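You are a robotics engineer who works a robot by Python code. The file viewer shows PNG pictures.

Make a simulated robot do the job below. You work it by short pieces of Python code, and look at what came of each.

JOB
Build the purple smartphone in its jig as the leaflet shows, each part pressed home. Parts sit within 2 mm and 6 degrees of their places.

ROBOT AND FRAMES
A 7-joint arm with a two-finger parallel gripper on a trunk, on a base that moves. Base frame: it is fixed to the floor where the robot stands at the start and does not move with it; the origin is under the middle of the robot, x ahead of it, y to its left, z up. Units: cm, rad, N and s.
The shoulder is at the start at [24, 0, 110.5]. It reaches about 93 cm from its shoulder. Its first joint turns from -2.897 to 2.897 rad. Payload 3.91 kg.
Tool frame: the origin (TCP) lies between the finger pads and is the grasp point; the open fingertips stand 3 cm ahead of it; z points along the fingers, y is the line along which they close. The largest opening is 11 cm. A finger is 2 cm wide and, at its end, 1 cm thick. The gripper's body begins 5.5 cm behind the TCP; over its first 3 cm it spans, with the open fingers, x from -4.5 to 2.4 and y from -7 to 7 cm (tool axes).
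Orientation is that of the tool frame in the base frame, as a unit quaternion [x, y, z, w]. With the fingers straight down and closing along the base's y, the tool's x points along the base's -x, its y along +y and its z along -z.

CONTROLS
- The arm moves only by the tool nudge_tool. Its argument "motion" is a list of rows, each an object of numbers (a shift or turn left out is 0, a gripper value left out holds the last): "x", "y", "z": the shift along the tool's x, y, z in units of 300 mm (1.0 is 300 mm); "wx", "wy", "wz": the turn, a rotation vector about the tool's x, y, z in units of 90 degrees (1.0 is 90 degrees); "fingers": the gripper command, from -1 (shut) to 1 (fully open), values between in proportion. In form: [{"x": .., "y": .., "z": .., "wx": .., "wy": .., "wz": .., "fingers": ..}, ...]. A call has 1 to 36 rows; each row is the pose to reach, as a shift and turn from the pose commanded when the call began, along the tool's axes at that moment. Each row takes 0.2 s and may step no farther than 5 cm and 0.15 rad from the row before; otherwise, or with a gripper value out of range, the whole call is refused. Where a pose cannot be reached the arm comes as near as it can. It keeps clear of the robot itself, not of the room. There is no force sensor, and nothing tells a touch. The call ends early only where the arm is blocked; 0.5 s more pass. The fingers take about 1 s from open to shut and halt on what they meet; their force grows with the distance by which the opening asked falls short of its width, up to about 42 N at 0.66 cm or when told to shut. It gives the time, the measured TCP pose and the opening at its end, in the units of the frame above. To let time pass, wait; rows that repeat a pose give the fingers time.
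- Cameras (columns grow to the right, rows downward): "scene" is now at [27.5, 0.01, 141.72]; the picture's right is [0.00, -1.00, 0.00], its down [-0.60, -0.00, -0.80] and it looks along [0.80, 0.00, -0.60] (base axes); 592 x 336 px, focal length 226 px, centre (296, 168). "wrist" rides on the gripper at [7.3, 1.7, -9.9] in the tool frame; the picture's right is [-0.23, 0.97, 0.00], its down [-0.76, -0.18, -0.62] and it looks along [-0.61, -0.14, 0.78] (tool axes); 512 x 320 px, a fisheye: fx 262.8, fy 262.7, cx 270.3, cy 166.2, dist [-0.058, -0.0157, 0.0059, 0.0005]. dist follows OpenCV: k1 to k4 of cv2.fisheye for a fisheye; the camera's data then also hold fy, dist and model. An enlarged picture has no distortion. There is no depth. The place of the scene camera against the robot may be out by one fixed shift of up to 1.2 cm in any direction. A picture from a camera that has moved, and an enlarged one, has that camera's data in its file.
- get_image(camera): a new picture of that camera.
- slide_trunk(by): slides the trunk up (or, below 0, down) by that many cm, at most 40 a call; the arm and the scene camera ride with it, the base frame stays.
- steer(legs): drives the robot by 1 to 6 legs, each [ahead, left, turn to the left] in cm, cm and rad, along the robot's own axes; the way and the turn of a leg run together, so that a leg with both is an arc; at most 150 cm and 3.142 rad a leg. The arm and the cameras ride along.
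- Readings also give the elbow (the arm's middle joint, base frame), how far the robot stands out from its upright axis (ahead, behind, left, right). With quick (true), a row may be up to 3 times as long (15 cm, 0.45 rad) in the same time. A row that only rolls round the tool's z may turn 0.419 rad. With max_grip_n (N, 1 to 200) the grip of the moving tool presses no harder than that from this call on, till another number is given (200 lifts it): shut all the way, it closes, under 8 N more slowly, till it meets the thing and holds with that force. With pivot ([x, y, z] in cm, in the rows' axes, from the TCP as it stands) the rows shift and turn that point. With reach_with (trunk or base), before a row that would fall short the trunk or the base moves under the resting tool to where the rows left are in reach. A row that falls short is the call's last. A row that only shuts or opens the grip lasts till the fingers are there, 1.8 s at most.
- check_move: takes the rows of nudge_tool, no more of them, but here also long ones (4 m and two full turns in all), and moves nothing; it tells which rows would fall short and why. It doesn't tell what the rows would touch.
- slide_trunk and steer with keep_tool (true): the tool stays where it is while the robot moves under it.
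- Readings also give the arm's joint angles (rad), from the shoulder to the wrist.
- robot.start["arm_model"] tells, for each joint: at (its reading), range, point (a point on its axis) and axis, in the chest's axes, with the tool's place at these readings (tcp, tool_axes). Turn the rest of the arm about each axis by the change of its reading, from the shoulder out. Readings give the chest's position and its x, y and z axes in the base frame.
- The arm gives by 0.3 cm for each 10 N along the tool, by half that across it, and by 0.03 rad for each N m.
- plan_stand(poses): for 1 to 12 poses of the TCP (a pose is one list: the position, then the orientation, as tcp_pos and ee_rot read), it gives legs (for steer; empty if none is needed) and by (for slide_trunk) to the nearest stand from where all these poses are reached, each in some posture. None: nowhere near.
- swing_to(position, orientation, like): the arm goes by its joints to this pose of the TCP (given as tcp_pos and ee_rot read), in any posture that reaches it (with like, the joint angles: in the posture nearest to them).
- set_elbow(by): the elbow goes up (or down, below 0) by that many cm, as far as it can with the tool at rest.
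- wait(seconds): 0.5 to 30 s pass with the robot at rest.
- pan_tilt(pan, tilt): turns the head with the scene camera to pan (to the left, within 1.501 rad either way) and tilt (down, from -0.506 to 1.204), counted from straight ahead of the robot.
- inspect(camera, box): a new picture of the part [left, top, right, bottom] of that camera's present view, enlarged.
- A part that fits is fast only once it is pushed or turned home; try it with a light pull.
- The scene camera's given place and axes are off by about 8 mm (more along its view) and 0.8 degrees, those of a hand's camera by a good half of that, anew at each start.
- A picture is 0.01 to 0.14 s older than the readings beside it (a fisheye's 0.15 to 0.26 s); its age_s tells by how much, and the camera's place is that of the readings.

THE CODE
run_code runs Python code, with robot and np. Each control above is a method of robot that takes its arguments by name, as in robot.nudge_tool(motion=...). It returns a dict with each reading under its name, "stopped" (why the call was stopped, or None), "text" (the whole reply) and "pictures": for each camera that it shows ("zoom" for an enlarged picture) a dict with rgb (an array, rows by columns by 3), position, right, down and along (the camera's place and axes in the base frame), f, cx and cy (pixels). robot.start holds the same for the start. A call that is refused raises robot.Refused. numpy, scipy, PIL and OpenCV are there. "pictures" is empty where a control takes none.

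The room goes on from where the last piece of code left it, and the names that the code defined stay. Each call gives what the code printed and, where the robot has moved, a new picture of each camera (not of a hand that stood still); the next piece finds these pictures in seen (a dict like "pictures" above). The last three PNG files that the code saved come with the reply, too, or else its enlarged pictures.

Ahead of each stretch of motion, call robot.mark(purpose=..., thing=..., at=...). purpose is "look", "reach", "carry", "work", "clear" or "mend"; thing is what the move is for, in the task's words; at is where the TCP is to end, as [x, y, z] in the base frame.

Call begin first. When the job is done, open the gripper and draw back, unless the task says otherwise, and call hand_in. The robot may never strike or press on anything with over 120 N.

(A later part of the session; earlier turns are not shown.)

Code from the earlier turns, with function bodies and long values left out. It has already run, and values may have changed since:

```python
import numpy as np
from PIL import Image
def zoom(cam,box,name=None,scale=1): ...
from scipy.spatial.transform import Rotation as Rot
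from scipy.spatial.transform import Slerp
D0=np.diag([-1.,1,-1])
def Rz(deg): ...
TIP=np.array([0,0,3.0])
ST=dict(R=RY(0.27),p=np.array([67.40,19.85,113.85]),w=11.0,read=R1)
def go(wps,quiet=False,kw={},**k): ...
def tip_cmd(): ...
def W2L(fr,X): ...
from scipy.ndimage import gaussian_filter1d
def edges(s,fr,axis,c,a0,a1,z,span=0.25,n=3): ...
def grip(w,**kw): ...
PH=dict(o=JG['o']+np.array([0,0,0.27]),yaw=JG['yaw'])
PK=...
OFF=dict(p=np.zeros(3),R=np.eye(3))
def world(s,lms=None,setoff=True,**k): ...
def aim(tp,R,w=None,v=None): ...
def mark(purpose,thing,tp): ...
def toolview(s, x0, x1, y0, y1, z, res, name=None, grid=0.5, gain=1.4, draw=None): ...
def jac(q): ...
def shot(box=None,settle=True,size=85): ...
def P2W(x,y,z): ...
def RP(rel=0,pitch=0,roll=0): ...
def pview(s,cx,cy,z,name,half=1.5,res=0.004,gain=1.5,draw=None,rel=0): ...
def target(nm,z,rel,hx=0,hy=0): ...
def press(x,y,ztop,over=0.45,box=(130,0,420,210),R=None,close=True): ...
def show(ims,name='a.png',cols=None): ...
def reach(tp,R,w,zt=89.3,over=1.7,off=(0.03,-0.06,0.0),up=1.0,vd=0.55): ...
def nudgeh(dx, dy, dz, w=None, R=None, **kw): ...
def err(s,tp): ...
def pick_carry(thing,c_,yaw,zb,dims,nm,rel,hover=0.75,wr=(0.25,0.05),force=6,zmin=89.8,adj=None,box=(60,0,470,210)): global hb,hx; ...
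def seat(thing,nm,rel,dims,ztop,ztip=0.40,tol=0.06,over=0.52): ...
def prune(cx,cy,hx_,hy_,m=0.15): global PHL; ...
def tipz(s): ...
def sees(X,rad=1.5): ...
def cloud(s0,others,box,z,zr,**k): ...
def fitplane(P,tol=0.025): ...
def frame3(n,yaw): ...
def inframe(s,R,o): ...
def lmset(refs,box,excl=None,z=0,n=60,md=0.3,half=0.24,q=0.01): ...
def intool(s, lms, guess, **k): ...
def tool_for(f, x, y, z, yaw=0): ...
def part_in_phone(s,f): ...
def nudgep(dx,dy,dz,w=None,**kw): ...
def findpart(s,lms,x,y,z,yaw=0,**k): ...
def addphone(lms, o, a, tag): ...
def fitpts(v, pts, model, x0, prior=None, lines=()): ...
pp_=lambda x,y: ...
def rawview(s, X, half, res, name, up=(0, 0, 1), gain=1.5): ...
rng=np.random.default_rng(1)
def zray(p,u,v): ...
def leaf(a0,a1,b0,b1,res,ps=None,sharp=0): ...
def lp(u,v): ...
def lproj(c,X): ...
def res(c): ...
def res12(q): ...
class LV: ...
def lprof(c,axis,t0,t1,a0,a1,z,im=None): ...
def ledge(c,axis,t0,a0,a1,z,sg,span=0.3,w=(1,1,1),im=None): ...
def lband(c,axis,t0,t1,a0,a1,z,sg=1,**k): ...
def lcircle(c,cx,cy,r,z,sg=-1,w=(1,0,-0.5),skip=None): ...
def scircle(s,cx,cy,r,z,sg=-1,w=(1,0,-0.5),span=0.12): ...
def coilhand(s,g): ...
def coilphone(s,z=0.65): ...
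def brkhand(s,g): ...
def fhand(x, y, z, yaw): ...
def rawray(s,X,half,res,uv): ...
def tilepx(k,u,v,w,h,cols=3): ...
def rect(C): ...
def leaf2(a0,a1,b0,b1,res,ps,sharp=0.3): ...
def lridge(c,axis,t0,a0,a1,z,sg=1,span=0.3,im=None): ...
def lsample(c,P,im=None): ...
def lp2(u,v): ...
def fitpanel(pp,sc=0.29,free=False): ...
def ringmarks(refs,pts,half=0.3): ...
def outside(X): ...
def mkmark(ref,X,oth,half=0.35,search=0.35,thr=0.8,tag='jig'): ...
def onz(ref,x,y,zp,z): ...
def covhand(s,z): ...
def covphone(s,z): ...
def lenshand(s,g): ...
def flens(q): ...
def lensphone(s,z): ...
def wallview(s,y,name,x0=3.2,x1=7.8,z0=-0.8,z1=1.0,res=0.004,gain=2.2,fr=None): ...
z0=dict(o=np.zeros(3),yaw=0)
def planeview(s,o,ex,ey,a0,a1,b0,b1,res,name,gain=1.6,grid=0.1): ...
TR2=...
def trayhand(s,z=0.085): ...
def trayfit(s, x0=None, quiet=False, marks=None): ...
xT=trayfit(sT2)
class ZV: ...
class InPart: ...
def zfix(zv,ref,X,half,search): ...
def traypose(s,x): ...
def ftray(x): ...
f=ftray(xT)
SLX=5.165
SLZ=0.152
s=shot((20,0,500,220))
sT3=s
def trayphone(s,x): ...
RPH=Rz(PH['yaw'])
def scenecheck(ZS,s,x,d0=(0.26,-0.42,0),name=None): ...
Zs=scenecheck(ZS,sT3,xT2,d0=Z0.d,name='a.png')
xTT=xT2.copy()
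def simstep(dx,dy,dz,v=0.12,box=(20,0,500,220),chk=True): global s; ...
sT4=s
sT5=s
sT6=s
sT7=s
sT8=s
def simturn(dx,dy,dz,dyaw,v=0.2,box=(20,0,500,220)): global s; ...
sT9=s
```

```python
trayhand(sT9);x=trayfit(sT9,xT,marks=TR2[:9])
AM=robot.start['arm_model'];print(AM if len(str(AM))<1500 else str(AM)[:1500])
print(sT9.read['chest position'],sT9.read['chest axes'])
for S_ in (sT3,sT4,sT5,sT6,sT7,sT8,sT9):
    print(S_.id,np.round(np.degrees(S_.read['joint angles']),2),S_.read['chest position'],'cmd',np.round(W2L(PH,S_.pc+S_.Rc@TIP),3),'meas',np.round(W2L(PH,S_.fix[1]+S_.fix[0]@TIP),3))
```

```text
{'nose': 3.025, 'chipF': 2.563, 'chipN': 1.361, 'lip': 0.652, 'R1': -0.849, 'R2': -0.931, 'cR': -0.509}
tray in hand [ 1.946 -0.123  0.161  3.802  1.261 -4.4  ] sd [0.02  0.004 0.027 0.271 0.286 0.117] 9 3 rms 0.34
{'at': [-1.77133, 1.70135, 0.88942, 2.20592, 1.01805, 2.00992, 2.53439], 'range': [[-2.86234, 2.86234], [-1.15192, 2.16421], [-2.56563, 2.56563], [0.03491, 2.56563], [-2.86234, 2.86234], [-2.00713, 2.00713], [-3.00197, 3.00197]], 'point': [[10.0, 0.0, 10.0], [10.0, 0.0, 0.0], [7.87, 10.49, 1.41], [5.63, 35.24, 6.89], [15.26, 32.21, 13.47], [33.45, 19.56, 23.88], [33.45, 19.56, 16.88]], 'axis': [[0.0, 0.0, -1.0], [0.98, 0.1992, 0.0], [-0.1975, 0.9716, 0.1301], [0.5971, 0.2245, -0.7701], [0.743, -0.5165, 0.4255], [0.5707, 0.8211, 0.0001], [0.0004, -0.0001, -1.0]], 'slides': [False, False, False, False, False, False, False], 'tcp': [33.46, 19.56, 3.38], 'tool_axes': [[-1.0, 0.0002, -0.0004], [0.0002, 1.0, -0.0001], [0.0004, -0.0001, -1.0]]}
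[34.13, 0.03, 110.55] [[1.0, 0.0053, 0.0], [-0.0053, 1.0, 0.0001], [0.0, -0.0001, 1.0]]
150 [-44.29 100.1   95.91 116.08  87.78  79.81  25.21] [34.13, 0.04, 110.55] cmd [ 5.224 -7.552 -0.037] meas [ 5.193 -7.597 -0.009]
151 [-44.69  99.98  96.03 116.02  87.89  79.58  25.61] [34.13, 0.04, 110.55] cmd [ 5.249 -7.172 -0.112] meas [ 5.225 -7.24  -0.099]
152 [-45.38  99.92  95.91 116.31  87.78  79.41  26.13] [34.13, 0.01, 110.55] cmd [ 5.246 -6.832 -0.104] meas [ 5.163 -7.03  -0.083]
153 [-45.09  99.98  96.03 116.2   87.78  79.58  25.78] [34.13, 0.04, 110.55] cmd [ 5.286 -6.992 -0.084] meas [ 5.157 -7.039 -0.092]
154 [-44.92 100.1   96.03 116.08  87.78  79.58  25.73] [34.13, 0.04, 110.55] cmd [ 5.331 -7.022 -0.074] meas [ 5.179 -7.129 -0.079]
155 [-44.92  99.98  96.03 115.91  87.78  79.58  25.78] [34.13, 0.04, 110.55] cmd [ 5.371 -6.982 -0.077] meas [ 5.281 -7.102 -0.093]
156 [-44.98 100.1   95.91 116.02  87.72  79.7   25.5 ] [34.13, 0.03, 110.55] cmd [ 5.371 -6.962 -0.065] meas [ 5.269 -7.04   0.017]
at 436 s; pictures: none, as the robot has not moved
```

```python
def FK(q):
    p_=np.array(AM['tcp'],float);R=np.array(AM['tool_axes'],float).T
    for i in range(6,-1,-1):
        a=np.array(AM['axis'][i],float);a/=np.linalg.norm(a);Q=Rot.from_rotvec(a*(q[i]-AM['at'][i])).as_matrix();c=np.array(AM['point'][i],float);p_=c+Q@(p_-c);R=Q@R
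    CA_=np.array(sT9.read['chest axes']).T;return CA_@R,CA_@p_+np.array([34.13,0.04,110.55])
def qd(S_): return np.radians(np.round(np.degrees(S_.read['joint angles']),1))
for S_ in (sT3,sT4,sT5,sT6,sT7,sT8,sT9):
    R,p_=FK(qd(S_));m=W2L(PH,S_.fix[1]+S_.fix[0]@TIP);k=W2L(PH,p_+R@TIP);c=W2L(PH,S_.pc+S_.Rc@TIP);rd=W2L(PH,np.array(S_.read['tcp_pos'])+Rot.from_quat(S_.read['ee_rot']).as_matrix()@TIP)
    print(S_.id,'meas-FK',np.round(m-k,3),'meas-cmd',np.round(m-c,3),'read-FK',np.round(rd-k,3),'rot',np.round(np.degrees(Rot.from_matrix(S_.fix[0]@R.T).as_rotvec()),2))
q0=qd(sT9);R0,p0=FK(q0);nose_t=lambda R,p_:W2L(PH,p_+R@TIP+(R@D0.T)@(xTT[:3]+Rot.from_euler('xyz',xTT[3:],degrees=True).as_matrix()@np.array([1.3,0,0])))
JN=np.array([nose_t(*FK(q0+np.radians(0.1)*np.eye(7)[i]))-nose_t(R0,p0) for i in range(7)]);print(np.round(JN,3))
```

```text
150 meas-FK [-0.089 -0.043 -0.031] meas-cmd [-0.032 -0.044  0.028] read-FK [-0.062  0.111 -0.089] rot [-0.17  0.03  0.06]
151 meas-FK [-0.142  0.004 -0.024] meas-cmd [-0.025 -0.068  0.013] read-FK [-0.211  0.034 -0.112] rot [ 0.03  0.04 -0.04]
152 meas-FK [-0.053 -0.067 -0.003] meas-cmd [-0.084 -0.198  0.021] read-FK [-0.101  0.063 -0.086] rot [-0.02 -0.08 -0.02]
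153 meas-FK [-0.063 -0.016  0.003] meas-cmd [-0.13  -0.046 -0.008] read-FK [-0.108  0.124 -0.091] rot [-0.03 -0.1  -0.06]
154 meas-FK [-0.12  -0.019 -0.037] meas-cmd [-0.153 -0.106 -0.005] read-FK [-0.041  0.085 -0.084] rot [-0.01 -0.03 -0.06]
155 meas-FK [-0.112 -0.036 -0.024] meas-cmd [-0.091 -0.119 -0.016] read-FK [-0.196  0.04  -0.067] rot [ 0.02 -0.04 -0.16]
156 meas-FK [-0.066 -0.027 -0.012] meas-cmd [-0.102 -0.077  0.082] read-FK [-0.019 -0.024  0.095] rot [-0.04 -0.07 -0.01]
[[ 0.005 -0.08  -0.   ]
 [ 0.022  0.033  0.049]
 [-0.034  0.036 -0.062]
 [-0.052 -0.038 -0.009]
 [ 0.035  0.02   0.006]
 [-0.021  0.035  0.005]
 [ 0.006  0.     0.   ]]
at 436 s; pictures: none, as the robot has not moved
```

```python
n=simturn(-0.01,-0.01,-0.05,0);sT10=s
```

```text
shot 157 tip [88.912 -8.885 87.308] in phone [ 5.266 -7.025 -0.087] tip-cmd [-0.104 -0.034  0.028] [-0.212 -0.25   0.063] w 1.79
nose top [ 5.182 -3.796  0.158] lip end [ 5.215 -6.396  0.149] rpy [-0.07 -0.19  0.73]
[-0.784, 1.747, 1.676, 2.025, 1.532, 1.389, 0.443]
at 437 s; pictures: scene, wrist, b.png
```

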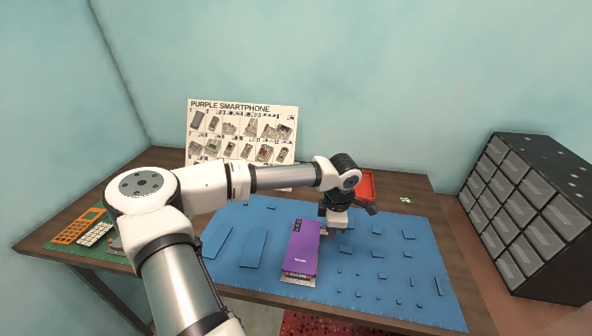

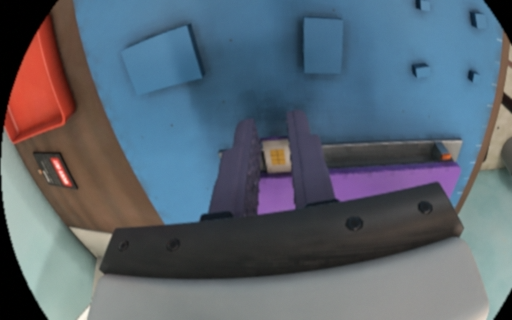

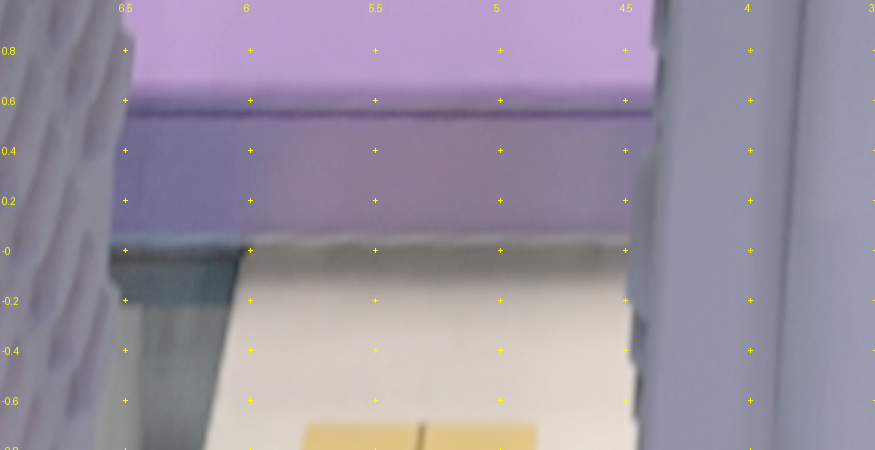

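```python
mark('carry','SIM tray',tool_for(f,SLX,-3.62,SLZ,90)[0])
n=simturn(-0.003,0.17,0,0,v=0.15);sT11=s;trayhand(s)
```

```text
shot 158 tip [88.913 -8.796 87.307] in phone [ 5.251 -6.937 -0.088] tip-cmd [-0.131 -0.112  0.028] [-0.23  -0.203  0.077] w 1.79
nose top [ 5.168 -3.708  0.155] lip end [ 5.2   -6.307  0.148] rpy [-0.08 -0.14  0.72]
[-0.787, 1.747, 1.676, 2.025, 1.532, 1.389, 0.445]
{'nose': 3.057, 'chipF': 2.563, 'chipN': 1.362, 'lip': 0.652, 'R1': -0.848, 'R2': -0.931, 'cR': -0.509}
at 438 s; pictures: scene, wrist, b.png
```

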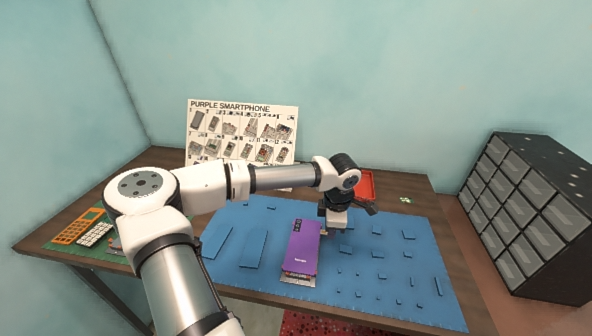

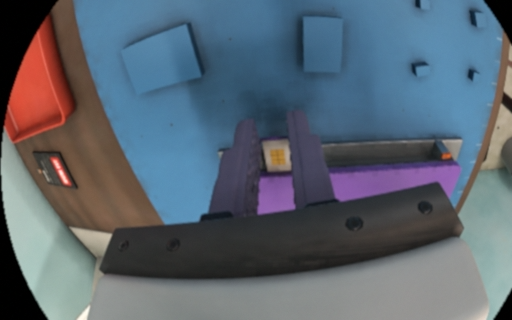

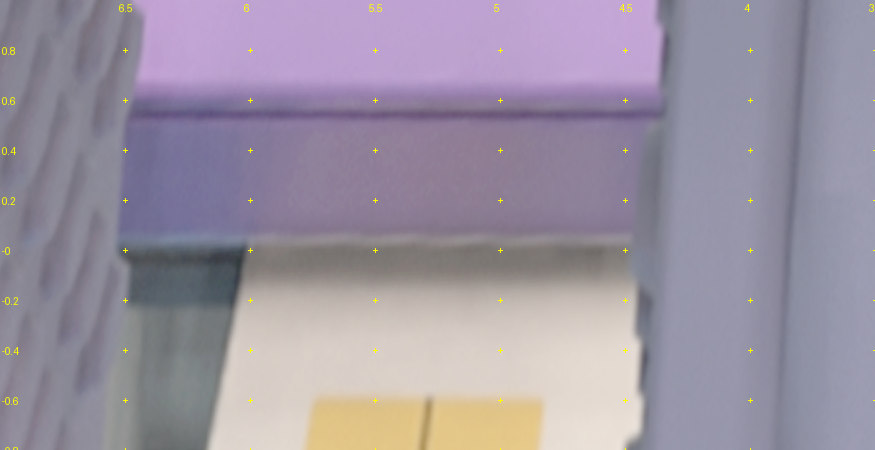

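```python
n=simturn(-0.045,0.55,-0.01,-0.5,v=0.12);sT12=s;trayhand(s)
```

```text
shot 159 tip [88.984 -8.214 87.314] in phone [ 5.212 -6.352 -0.081] tip-cmd [-0.118 -0.079  0.044] [ 0.271 -0.193  0.112] w 1.79
nose top [ 5.129 -3.123  0.162] lip end [ 5.161 -5.723  0.155] rpy [-0.11 -0.17  0.72]
[-0.801, 1.747, 1.676, 2.026, 1.532, 1.388, 0.457]
{'nose': 3.012, 'chipF': 2.37, 'chipN': 1.362, 'lip': 0.563, 'R1': -0.853, 'R2': -0.888, 'cR': -0.509}
at 440 s; pictures: scene, wrist, b.png
```

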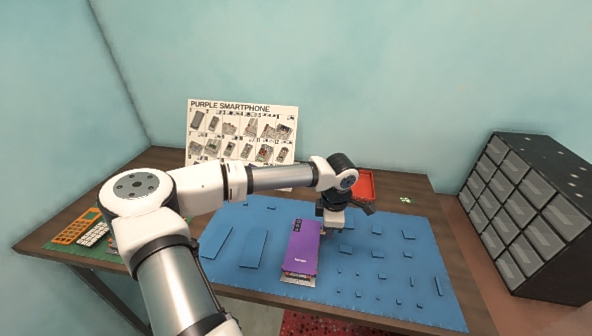

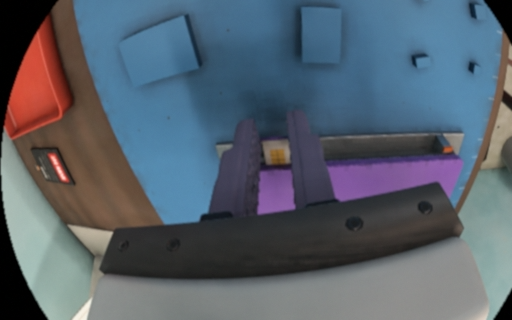

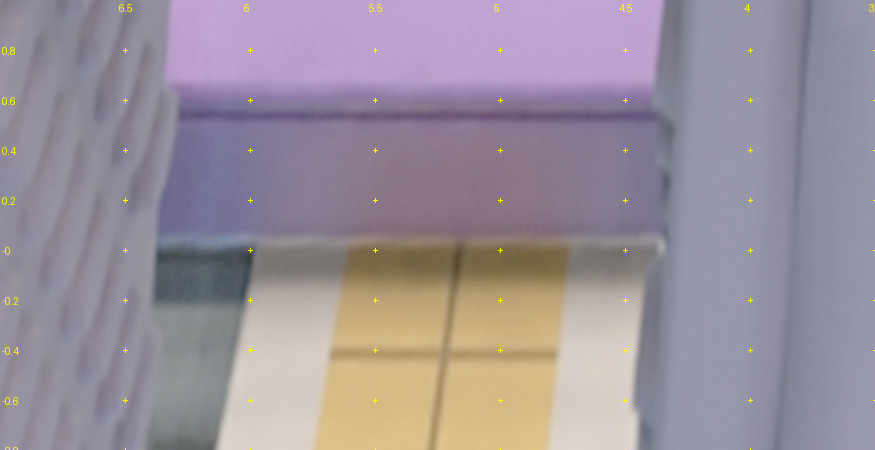

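```python
n=simturn(0.005,0.75,-0.005,-0.35,v=0.15);sT13=s;trayhand(s)
toolview(s,-1.2,4,-3.2,3.2,0.19,0.006,'a.png',gain=1.6)
```

```text
shot 160 tip [89.151 -7.428 87.314] in phone [ 5.23  -5.548 -0.081] tip-cmd [-0.096 -0.029  0.049] [ 0.128 -0.185  0.123] w 1.79
nose top [ 5.174 -2.319  0.164] lip end [ 5.185 -4.919  0.155] rpy [-0.11 -0.19  0.23]
[-0.819, 1.747, 1.676, 2.026, 1.532, 1.386, 0.485]
{'nose': 3.128, 'chipF': 2.4, 'chipN': 1.361, 'lip': 0.486, 'R1': -0.85, 'R2': -0.922, 'cR': -0.507}
at 442 s; pictures: scene, wrist, b.png, a.png
```

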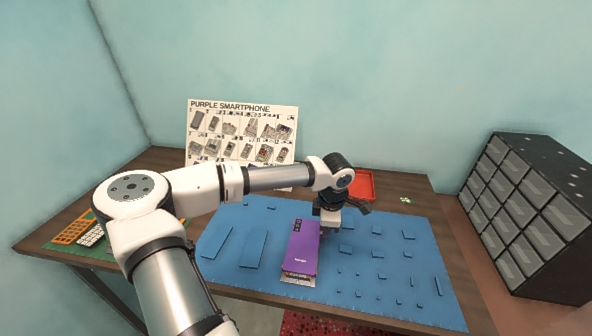

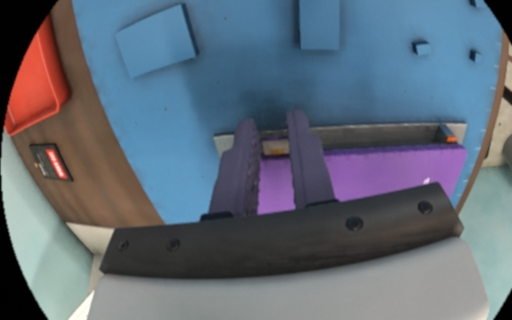

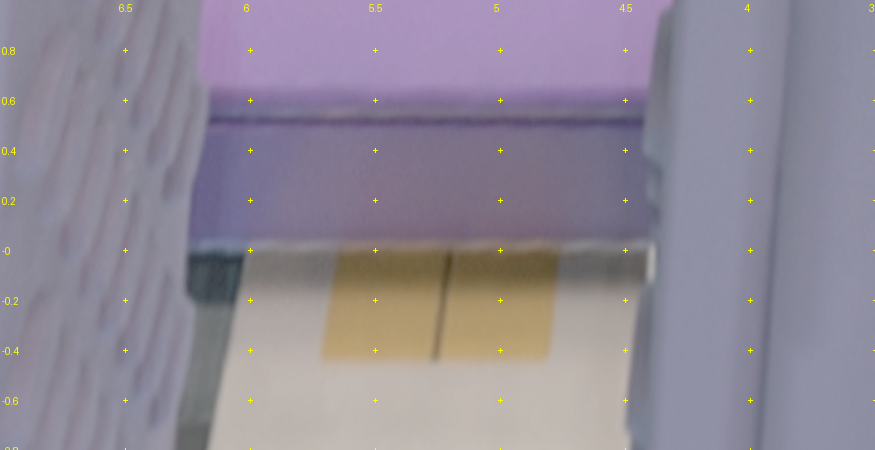

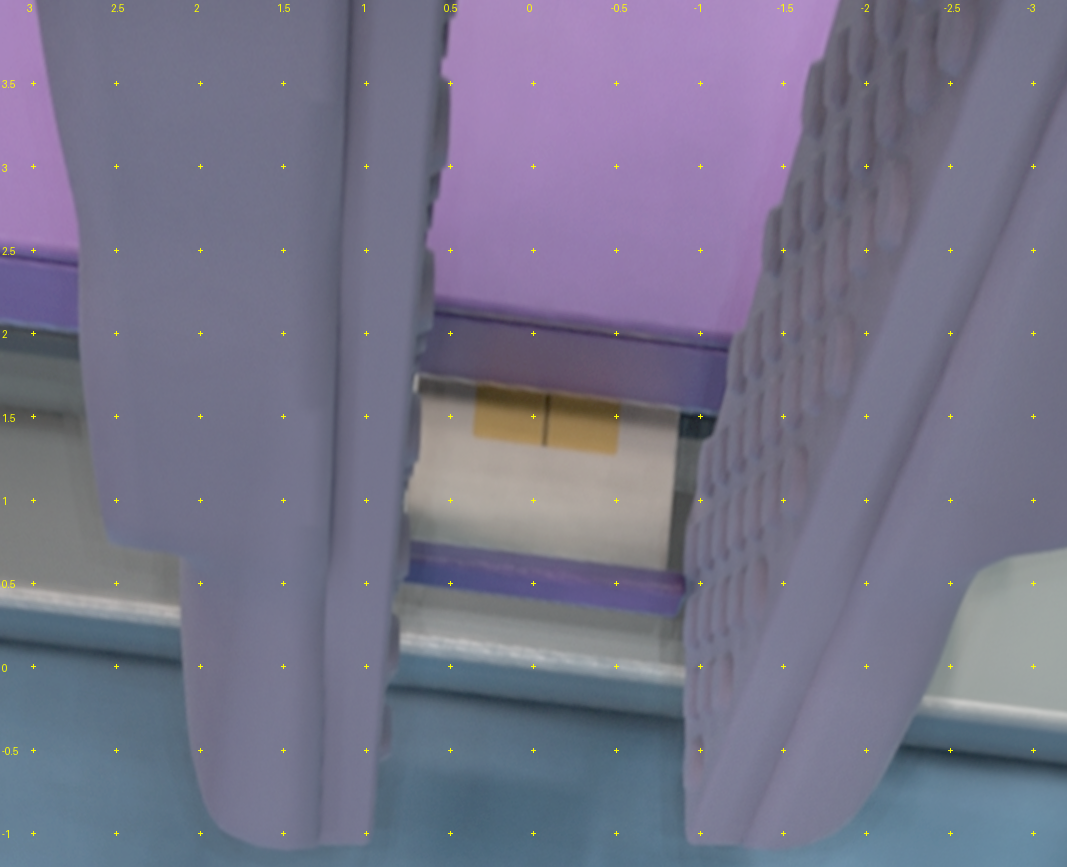

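```python
grip(2.45,quiet=True)
Rpush=Rz(PH['yaw']+90)@Rot.from_euler('y',-12,degrees=True).as_matrix()@D0
OFF.update(p=np.array([-0.07,-0.05,0.02]),R=np.eye(3))
mark('work','SIM tray (push home)',P2W(SLX,-4.9,-0.35))
t0=tip_cmd();Rm=Slerp([0,1],Rot.from_matrix([ST['R'],Rpush]))(0.4).as_matrix()
go([(t0+RPH@np.array([-0.01,-0.55,-0.08]),Rm,None,0.35),aim(P2W(SLX,-6.42,-0.35),Rpush,None,0.35)],quiet=True,wv=0.07)
s=shot((20,0,500,240));world(s);sT14=s
pview(s,5.165,-4.6,0.15,'a.png',half=(2.2,1.8),res=0.004,gain=1.6)
```

```text
locate: n 17 of 23 inl 16 med 0.32 sd deg [0.047 0.032 0.022] cm [0.006 0.005 0.006] | shift [-0.047 -0.103  0.04 ] [-0.094 -0.02  -0.056]
shot 161 tip [88.918 -8.241 87.058] in phone [ 5.152 -6.39  -0.337] tip-cmd [-0.077 -0.018  0.033] [0.141 0.247 0.027] w 2.46
at 445 s; pictures: scene, wrist, a.png
```

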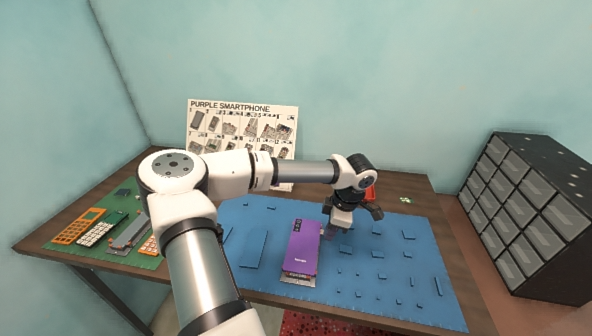

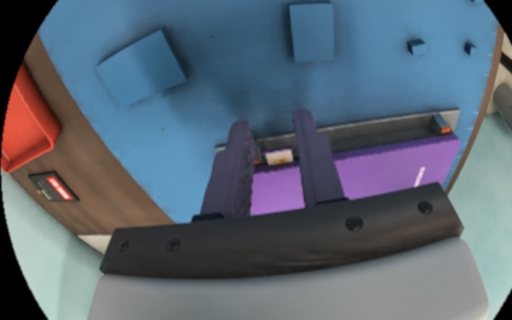

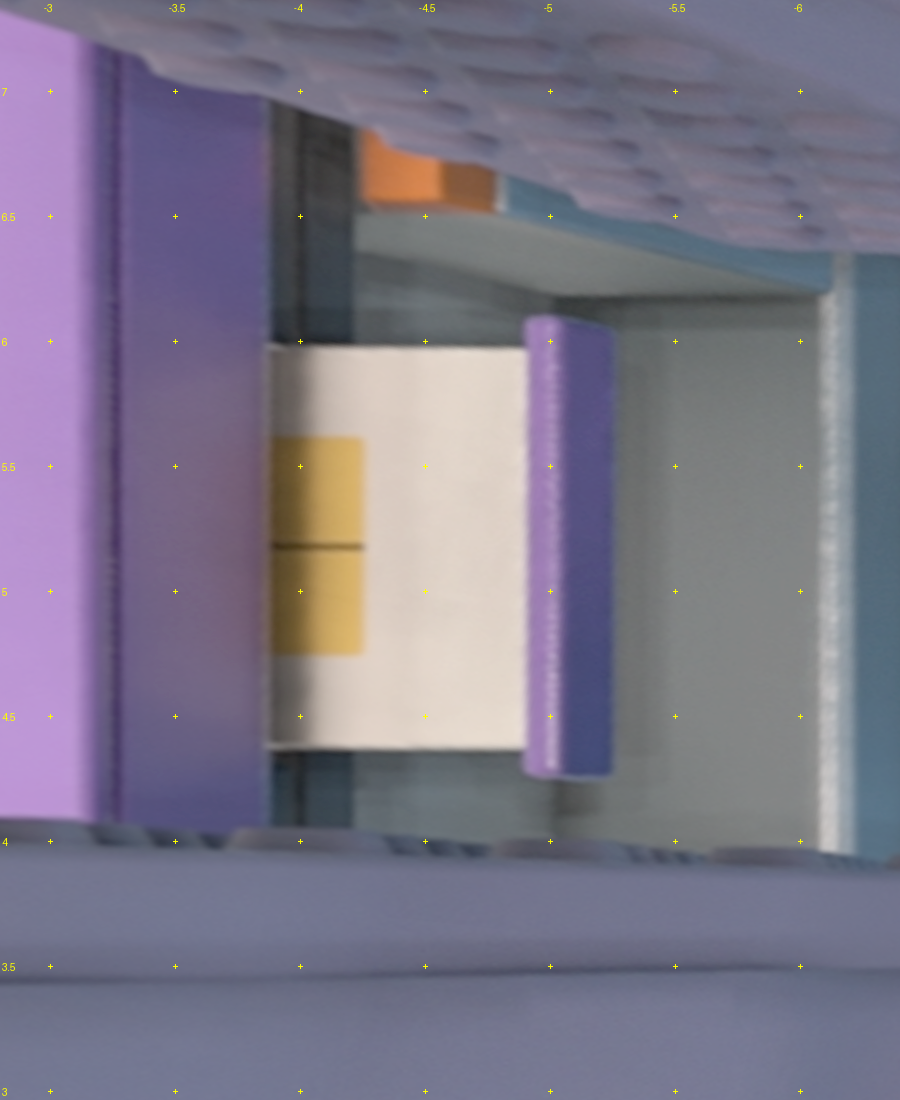

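```python
grip(0,quiet=True,max_grip_n=10)
OFF['p']=np.array([-0.09,-0.05,0.03])
go([aim(P2W(SLX,-5.1,-0.35),Rpush,None,0.25),aim(P2W(SLX,-4.894+0.22,-0.35),Rpush,None,0.1)],quiet=True)
s=shot((20,0,500,240));world(s,setoff=False);sT15=s
print('lag in phone',RPH.T@(s.fix[1]+s.fix[0]@TIP-tip_cmd()))
h=inframe(s,RPH,PH['o']);print('cover edge',edges(h,z0,'y',-3.95,-6,-2,0.83,span=0.2,n=3),'before',edges(inframe(sT14,RPH,PH['o']),z0,'y',-3.95,-6,-2,0.83,span=0.2,n=3))
pview(s,5.165,-4.6,0.15,'a.png',half=(2.6,1.8),res=0.005,gain=1.6)
pz=zoom('scene',[308,218,340,240],'b.png',scale=2)
```

```text
locate: n 27 of 33 inl 26 med 0.60 sd deg [0.04  0.024 0.017] cm [0.004 0.004 0.005] | shift [ 0.052 -0.056 -0.05 ] [-0.104 -0.032  0.017]
shot 162 tip [89.261 -6.772 87.034] in phone [ 5.215 -4.884 -0.36 ] tip-cmd [-0.079 -0.265  0.02 ] [ 0.212  0.439 -0.001] w 0.0
lag in phone [-0.029 -0.276  0.02 ]
cover edge [(-4.094, -5.6), (-4.048, 5.0), (-4.003, 5.3)] before [(-4.102, -5.3), (-4.05, 4.7), (-3.999, 5.2)]
at 449 s; pictures: scene, wrist, a.png, b.png
```

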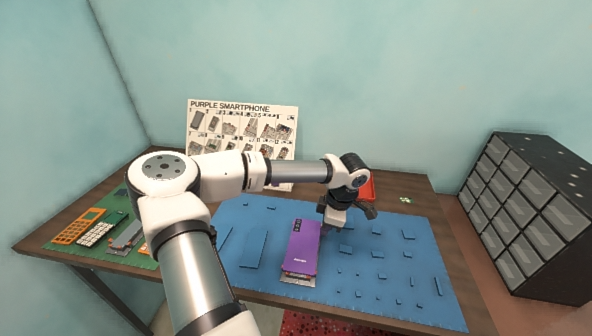

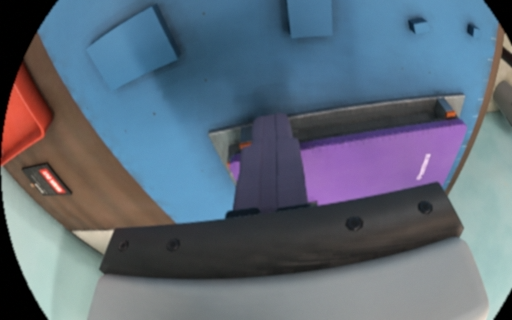

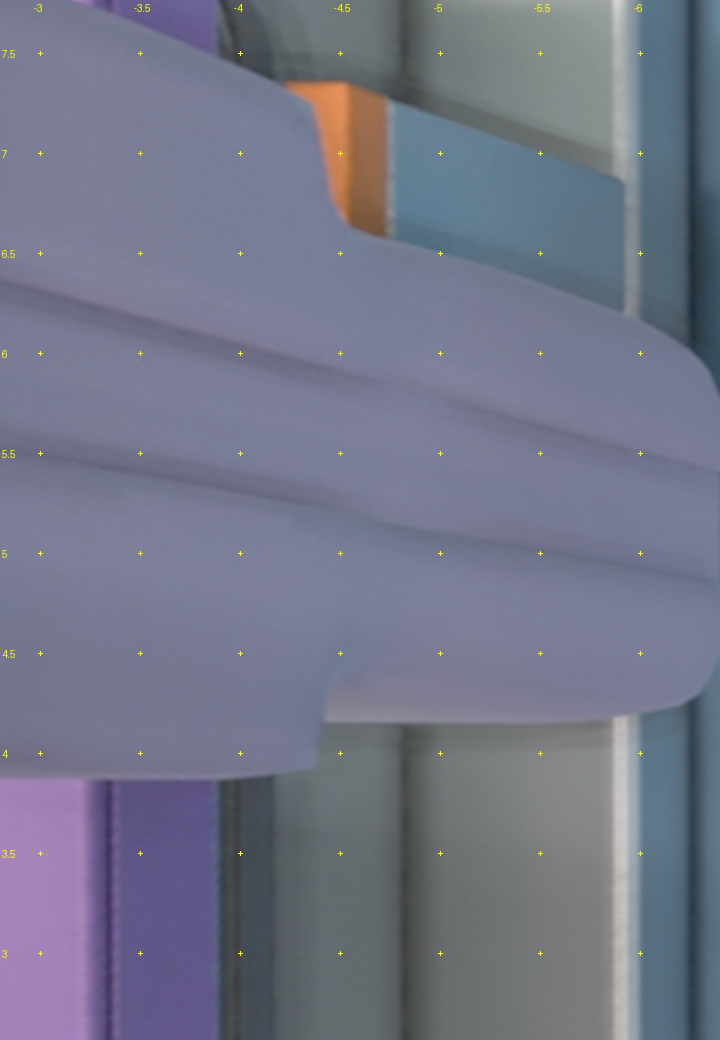

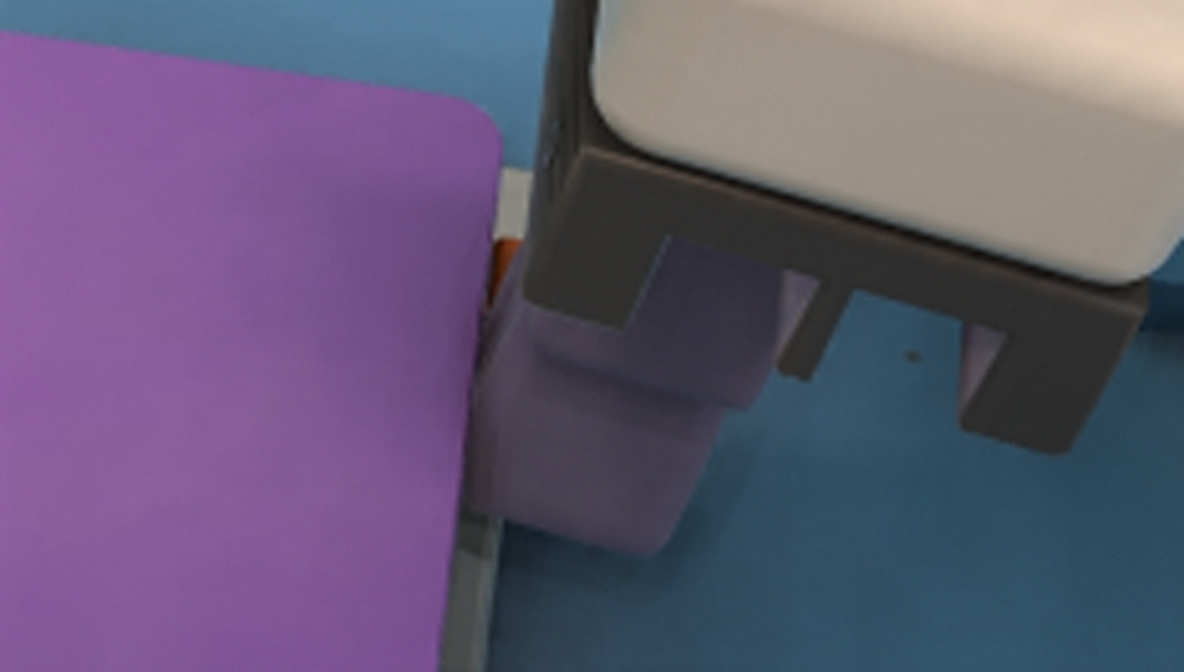

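```python
mark('clear','SIM tray',P2W(SLX,-7.2,0.8))
go([aim(P2W(SLX,-5.7,-0.3),Rpush,None,0.5),aim(P2W(SLX,-7.2,0.8),Rpush,5.0,0.7)],quiet=True)
s=shot((20,0,500,240));world(s,setoff=False);sT16=s
wallview(s,-3.94,'a.png',x0=3,x1=7.6,res=0.003,z0=-0.7,z1=1.0)
wallview(sT14,-5.07,'b.png',x0=3,x1=7.6,res=0.003,z0=-0.3,z1=0.6)
pz=zoom('scene',[290,212,334,240],'c.png',scale=2.4)
```

```text
locate: n 28 of 38 inl 27 med 0.32 sd deg [0.035 0.028 0.018] cm [0.005 0.005 0.005] | shift [-0.018 -0.06  -0.08 ] [0.001 0.057 0.031]
shot 163 tip [88.742 -9.092 88.123] in phone [ 5.138 -7.26   0.728] tip-cmd [-0.128 -0.104 -0.042] [-0.125  0.103 -0.032] w 5.05
at 451 s; pictures: scene, wrist, a.png, b.png, c.png
```

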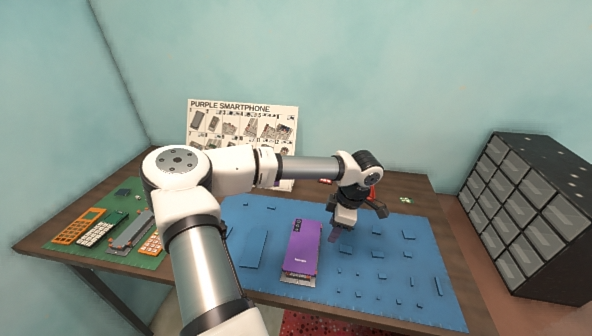

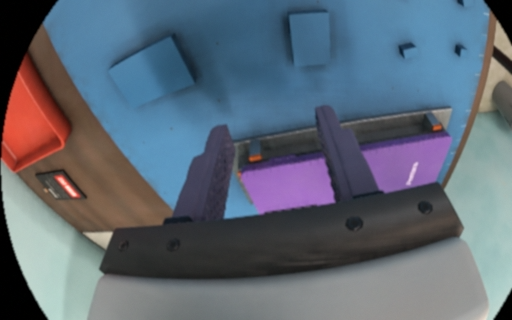

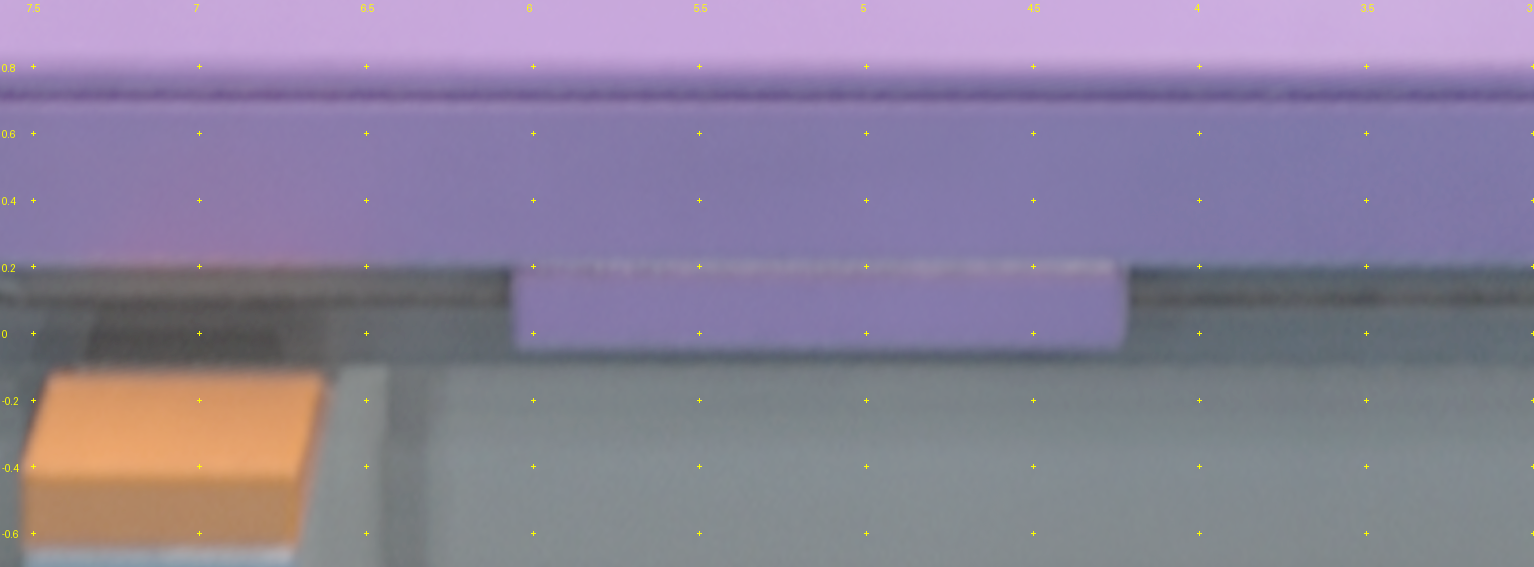

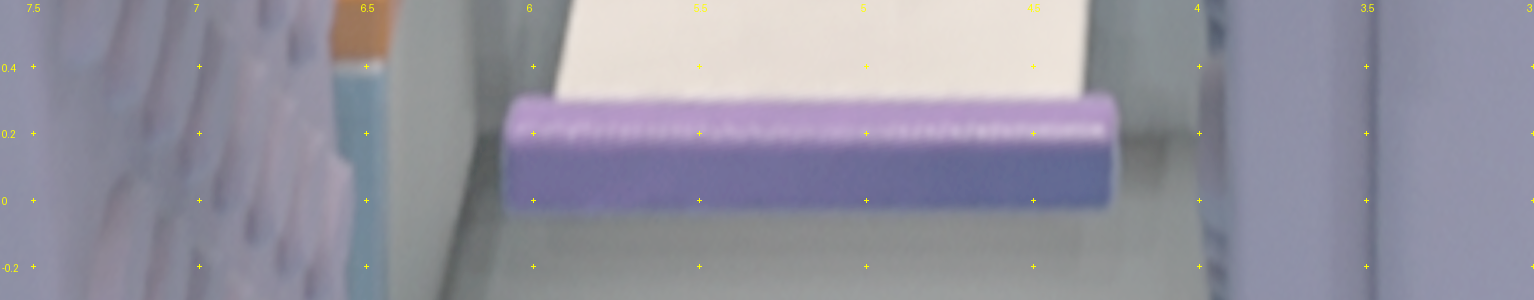

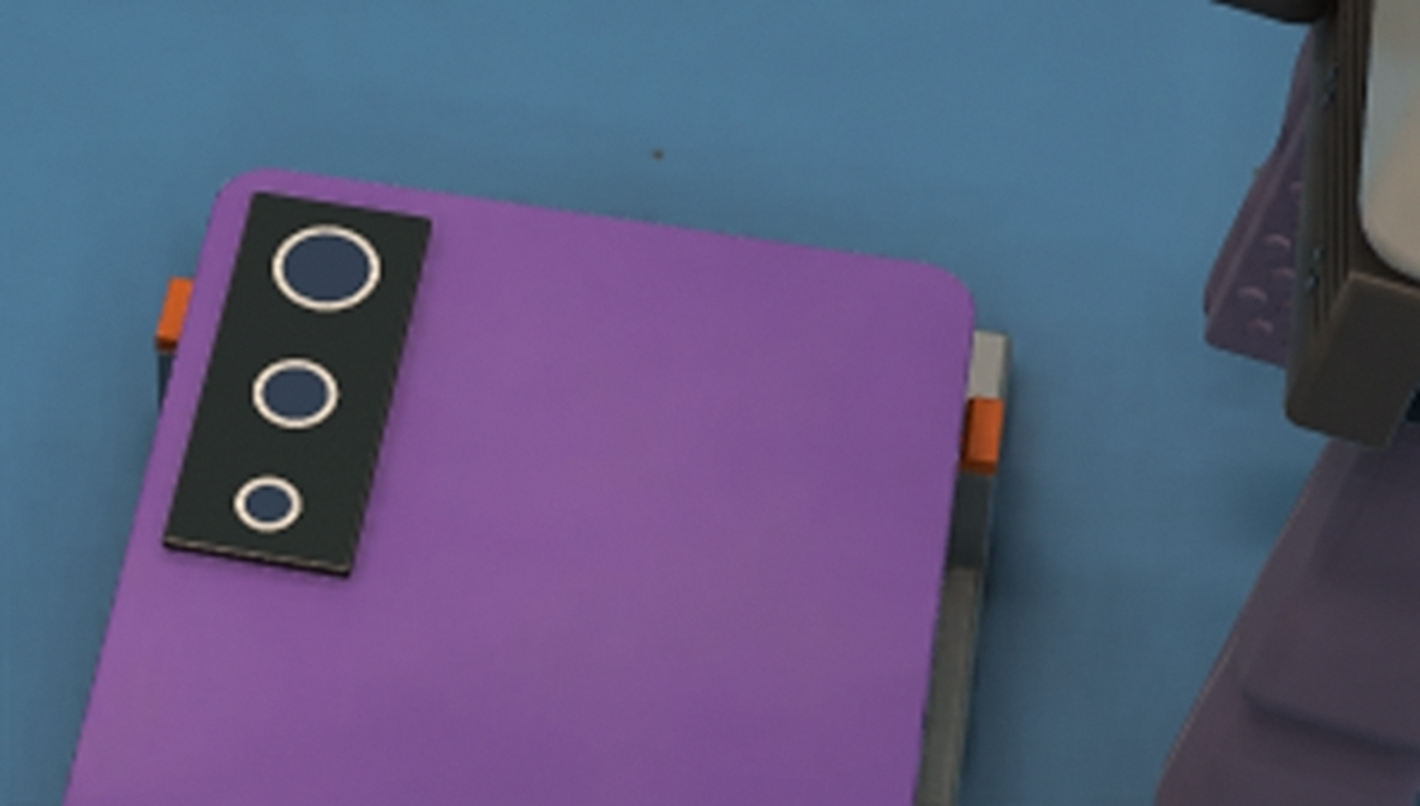

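```python
ZF=[zoom('scene',np.array([272,212,336,290])+rng.uniform(-1,1)) for _ in range(2)]
ZL=[zoom('scene',np.array([286,214,326,238])+rng.uniform(-1,1)) for _ in range(8)]
Z=ZV(ZL,Zs.d);V=InPart(Z,RPH,PH['o']);E=lambda v,ax,c,a0,a1,z,sp:edges(v,z0,ax,c,a0,a1,z,span=sp,n=1)[0][0]
for sp in (0.3,0.1):
    e=np.array([E(V,'x',8.315,-1,1,0.82,sp)-8.315,E(V,'y',3.95,1,3,0.82,sp)-3.95,0]);Z.d-=RPH@e
print('cover top edge',E(V,'x',8.315,-3,-1,0.82,0.1),E(V,'x',8.315,2,3.2,0.82,0.1),'right',E(V,'y',-3.95,2,4,0.82,0.1),'tabs',E(V,'x',7.41,-4.25,-4.05,-0.04,0.15),E(V,'x',7.41,4.1,4.28,-0.04,0.15))
for z in (0.95,1.07): print(z,[np.round(scircle(V,PK['lens'][0]+d_,PK['lens'][1],r_,z,sg=-1,w=(1,1,1),span=0.1),3).tolist() for d_,r_ in((1.38,0.555),(-0.268,0.435),(-1.667,0.333))])
h=inframe(sT16,RPH,PH['o'])
for x0,x1 in ((-7,-5),(-3,-1),(3,4),(6.2,7.2)):
    zs=np.arange(-0.3,1.0,0.004);xs=np.linspace(x0,x1,30);Zg,Xg=np.meshgrid(zs,xs,indexing='ij');pr=h.sample(np.stack([Xg,0*Xg-3.96,Zg],-1)).astype(float).mean(1)
    g=np.linalg.norm(gaussian_filter1d(pr,3,axis=0,order=1),axis=1);print(x0,[round(zs[i],3) for i in range(1,len(zs)-1) if g[i]>g[i-1] and g[i]>=g[i+1] and g[i]>2])
Image.fromarray(ZF[0]['rgb']).resize((1776,1008),Image.BICUBIC).save('a.png')
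```

```text
cover top edge 8.326 8.296 right -4.034 tabs 7.405 7.349
0.95 [[6.97, 2.639, 0.55], [5.311, 2.652, 0.426], [3.902, 2.664, 0.325]]
1.07 [[6.882, 2.624, 0.55], [5.228, 2.637, 0.428], [3.826, 2.646, 0.327]]
-7 [np.float64(0.216), np.float64(0.708), np.float64(0.788)]
-3 [np.float64(-0.084), np.float64(0.22), np.float64(0.712), np.float64(0.764), np.float64(0.8)]
3 [np.float64(0.096), np.float64(0.224), np.float64(0.712), np.float64(0.808)]
6.2 [np.float64(-0.104), np.float64(0.132), np.float64(0.22), np.float64(0.712), np.float64(0.756), np.float64(0.808)]
at 451 s; pictures: a.png
```

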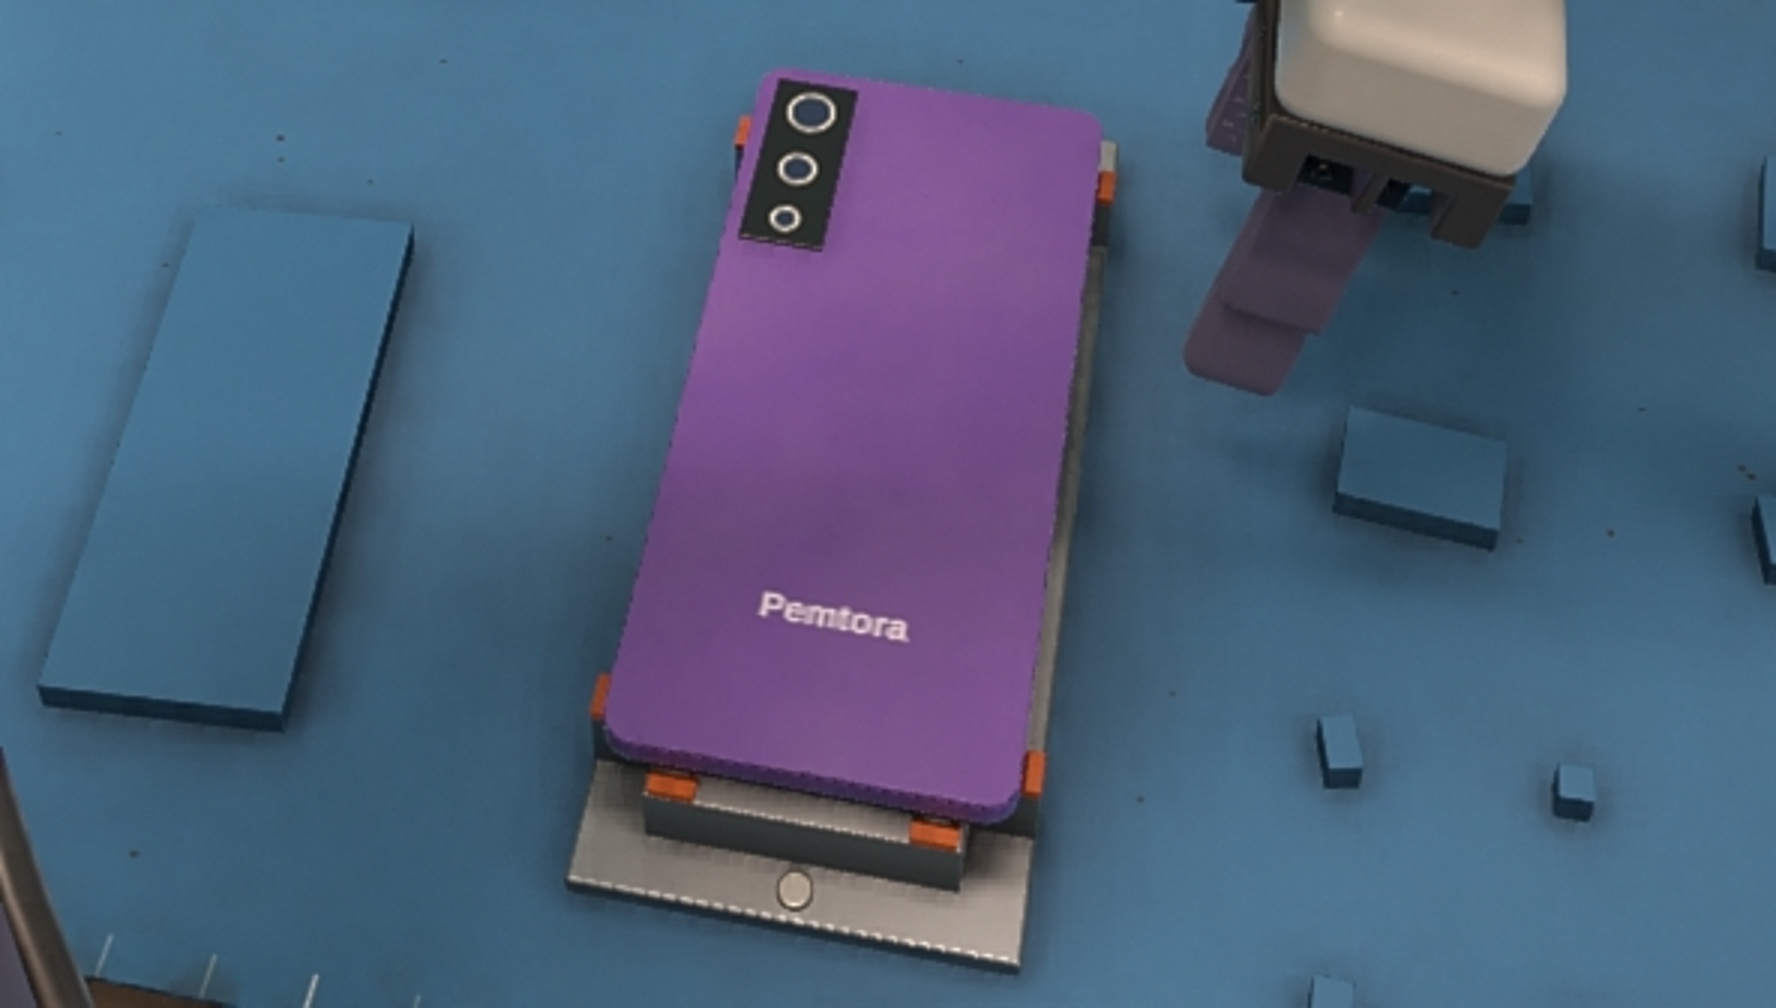

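```python
tp=P2W(2.0,-12.0,13.0)
mark('clear','finished smartphone',tp)
go([(tp,RP(90),8.0)],quiet=True)
robot.wait(seconds=0.5)
pz=zoom('scene',[150,150,480,336],'a.png',scale=2.6)
```

```text
at 453 s; pictures: scene, wrist, a.png
```

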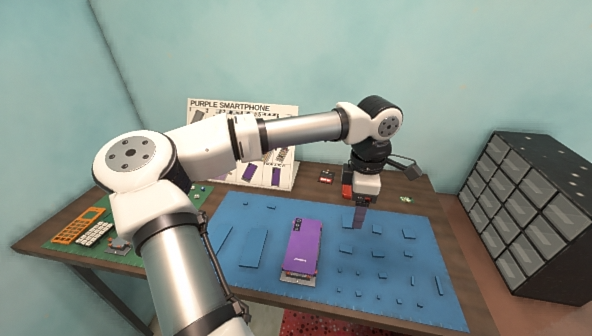

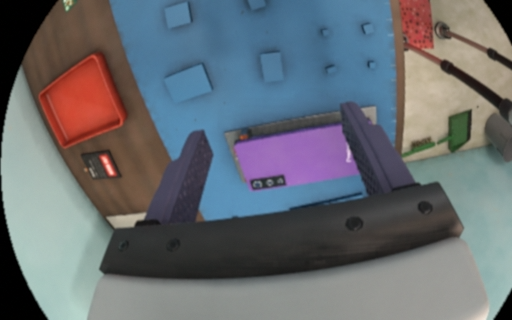

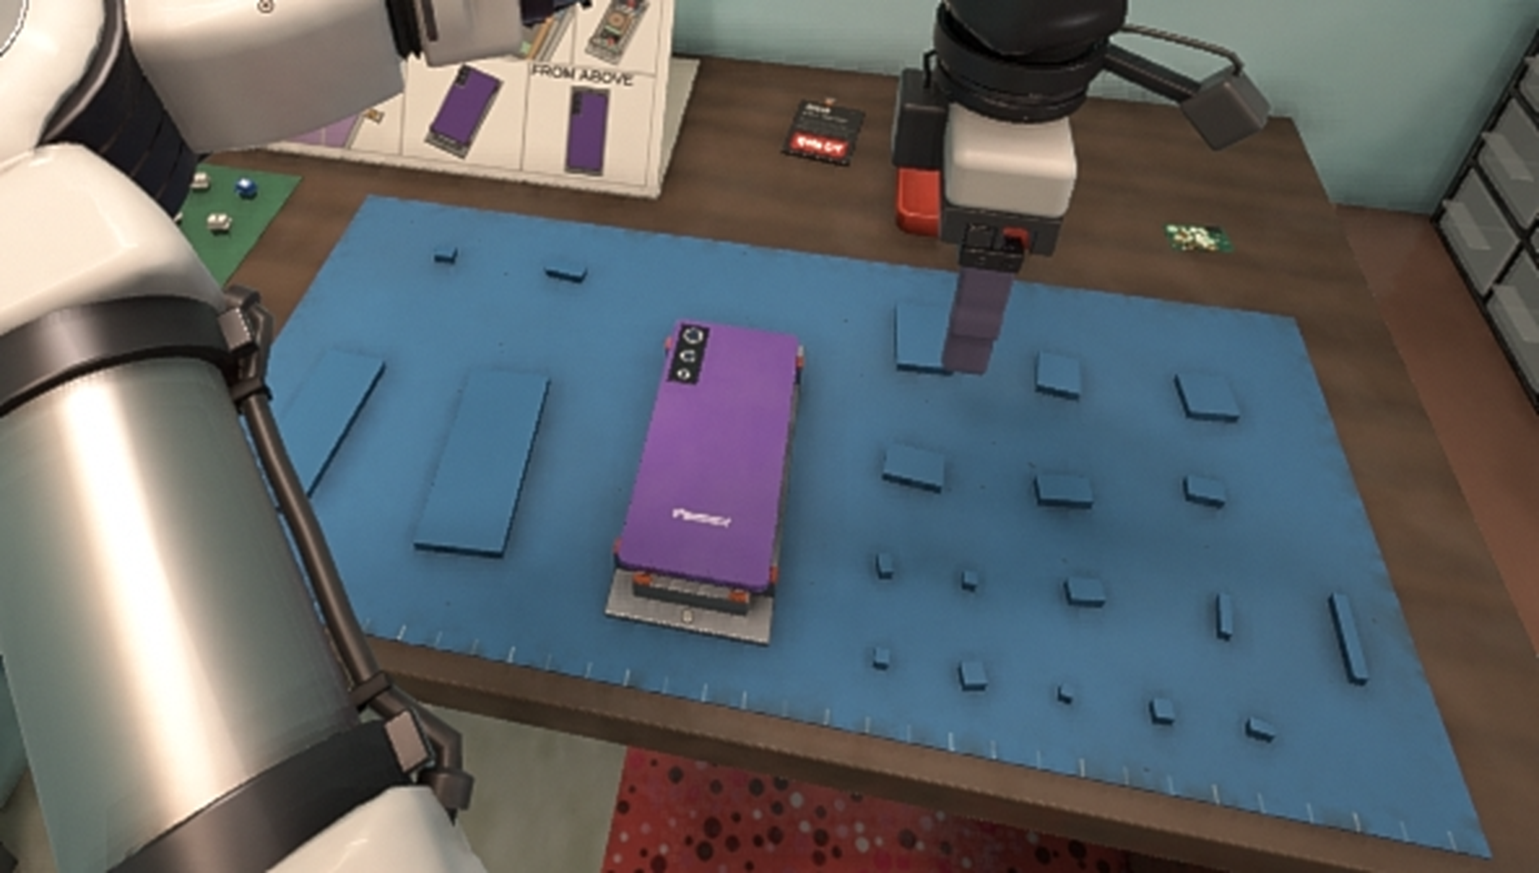

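```python
from PIL import Image
r1 = robot.get_image(camera="scene")
r2 = robot.get_image(camera="wrist")
print(r2["text"][:1200])
a = r1["pictures"]["scene"]["rgb"]; b = r2["pictures"]["wrist"]["rgb"]
Image.fromarray(np.asarray(a).astype(np.uint8)).resize((a.shape[1]*2,a.shape[0]*2), Image.LANCZOS).save("final_scene.png")
Image.fromarray(np.asarray(b).astype(np.uint8)).resize((b.shape[1]*2,b.shape[0]*2), Image.LANCZOS).save("final_wrist.png")
```

```text
taken
at 453 s; pictures: final_scene.png, final_wrist.png
```

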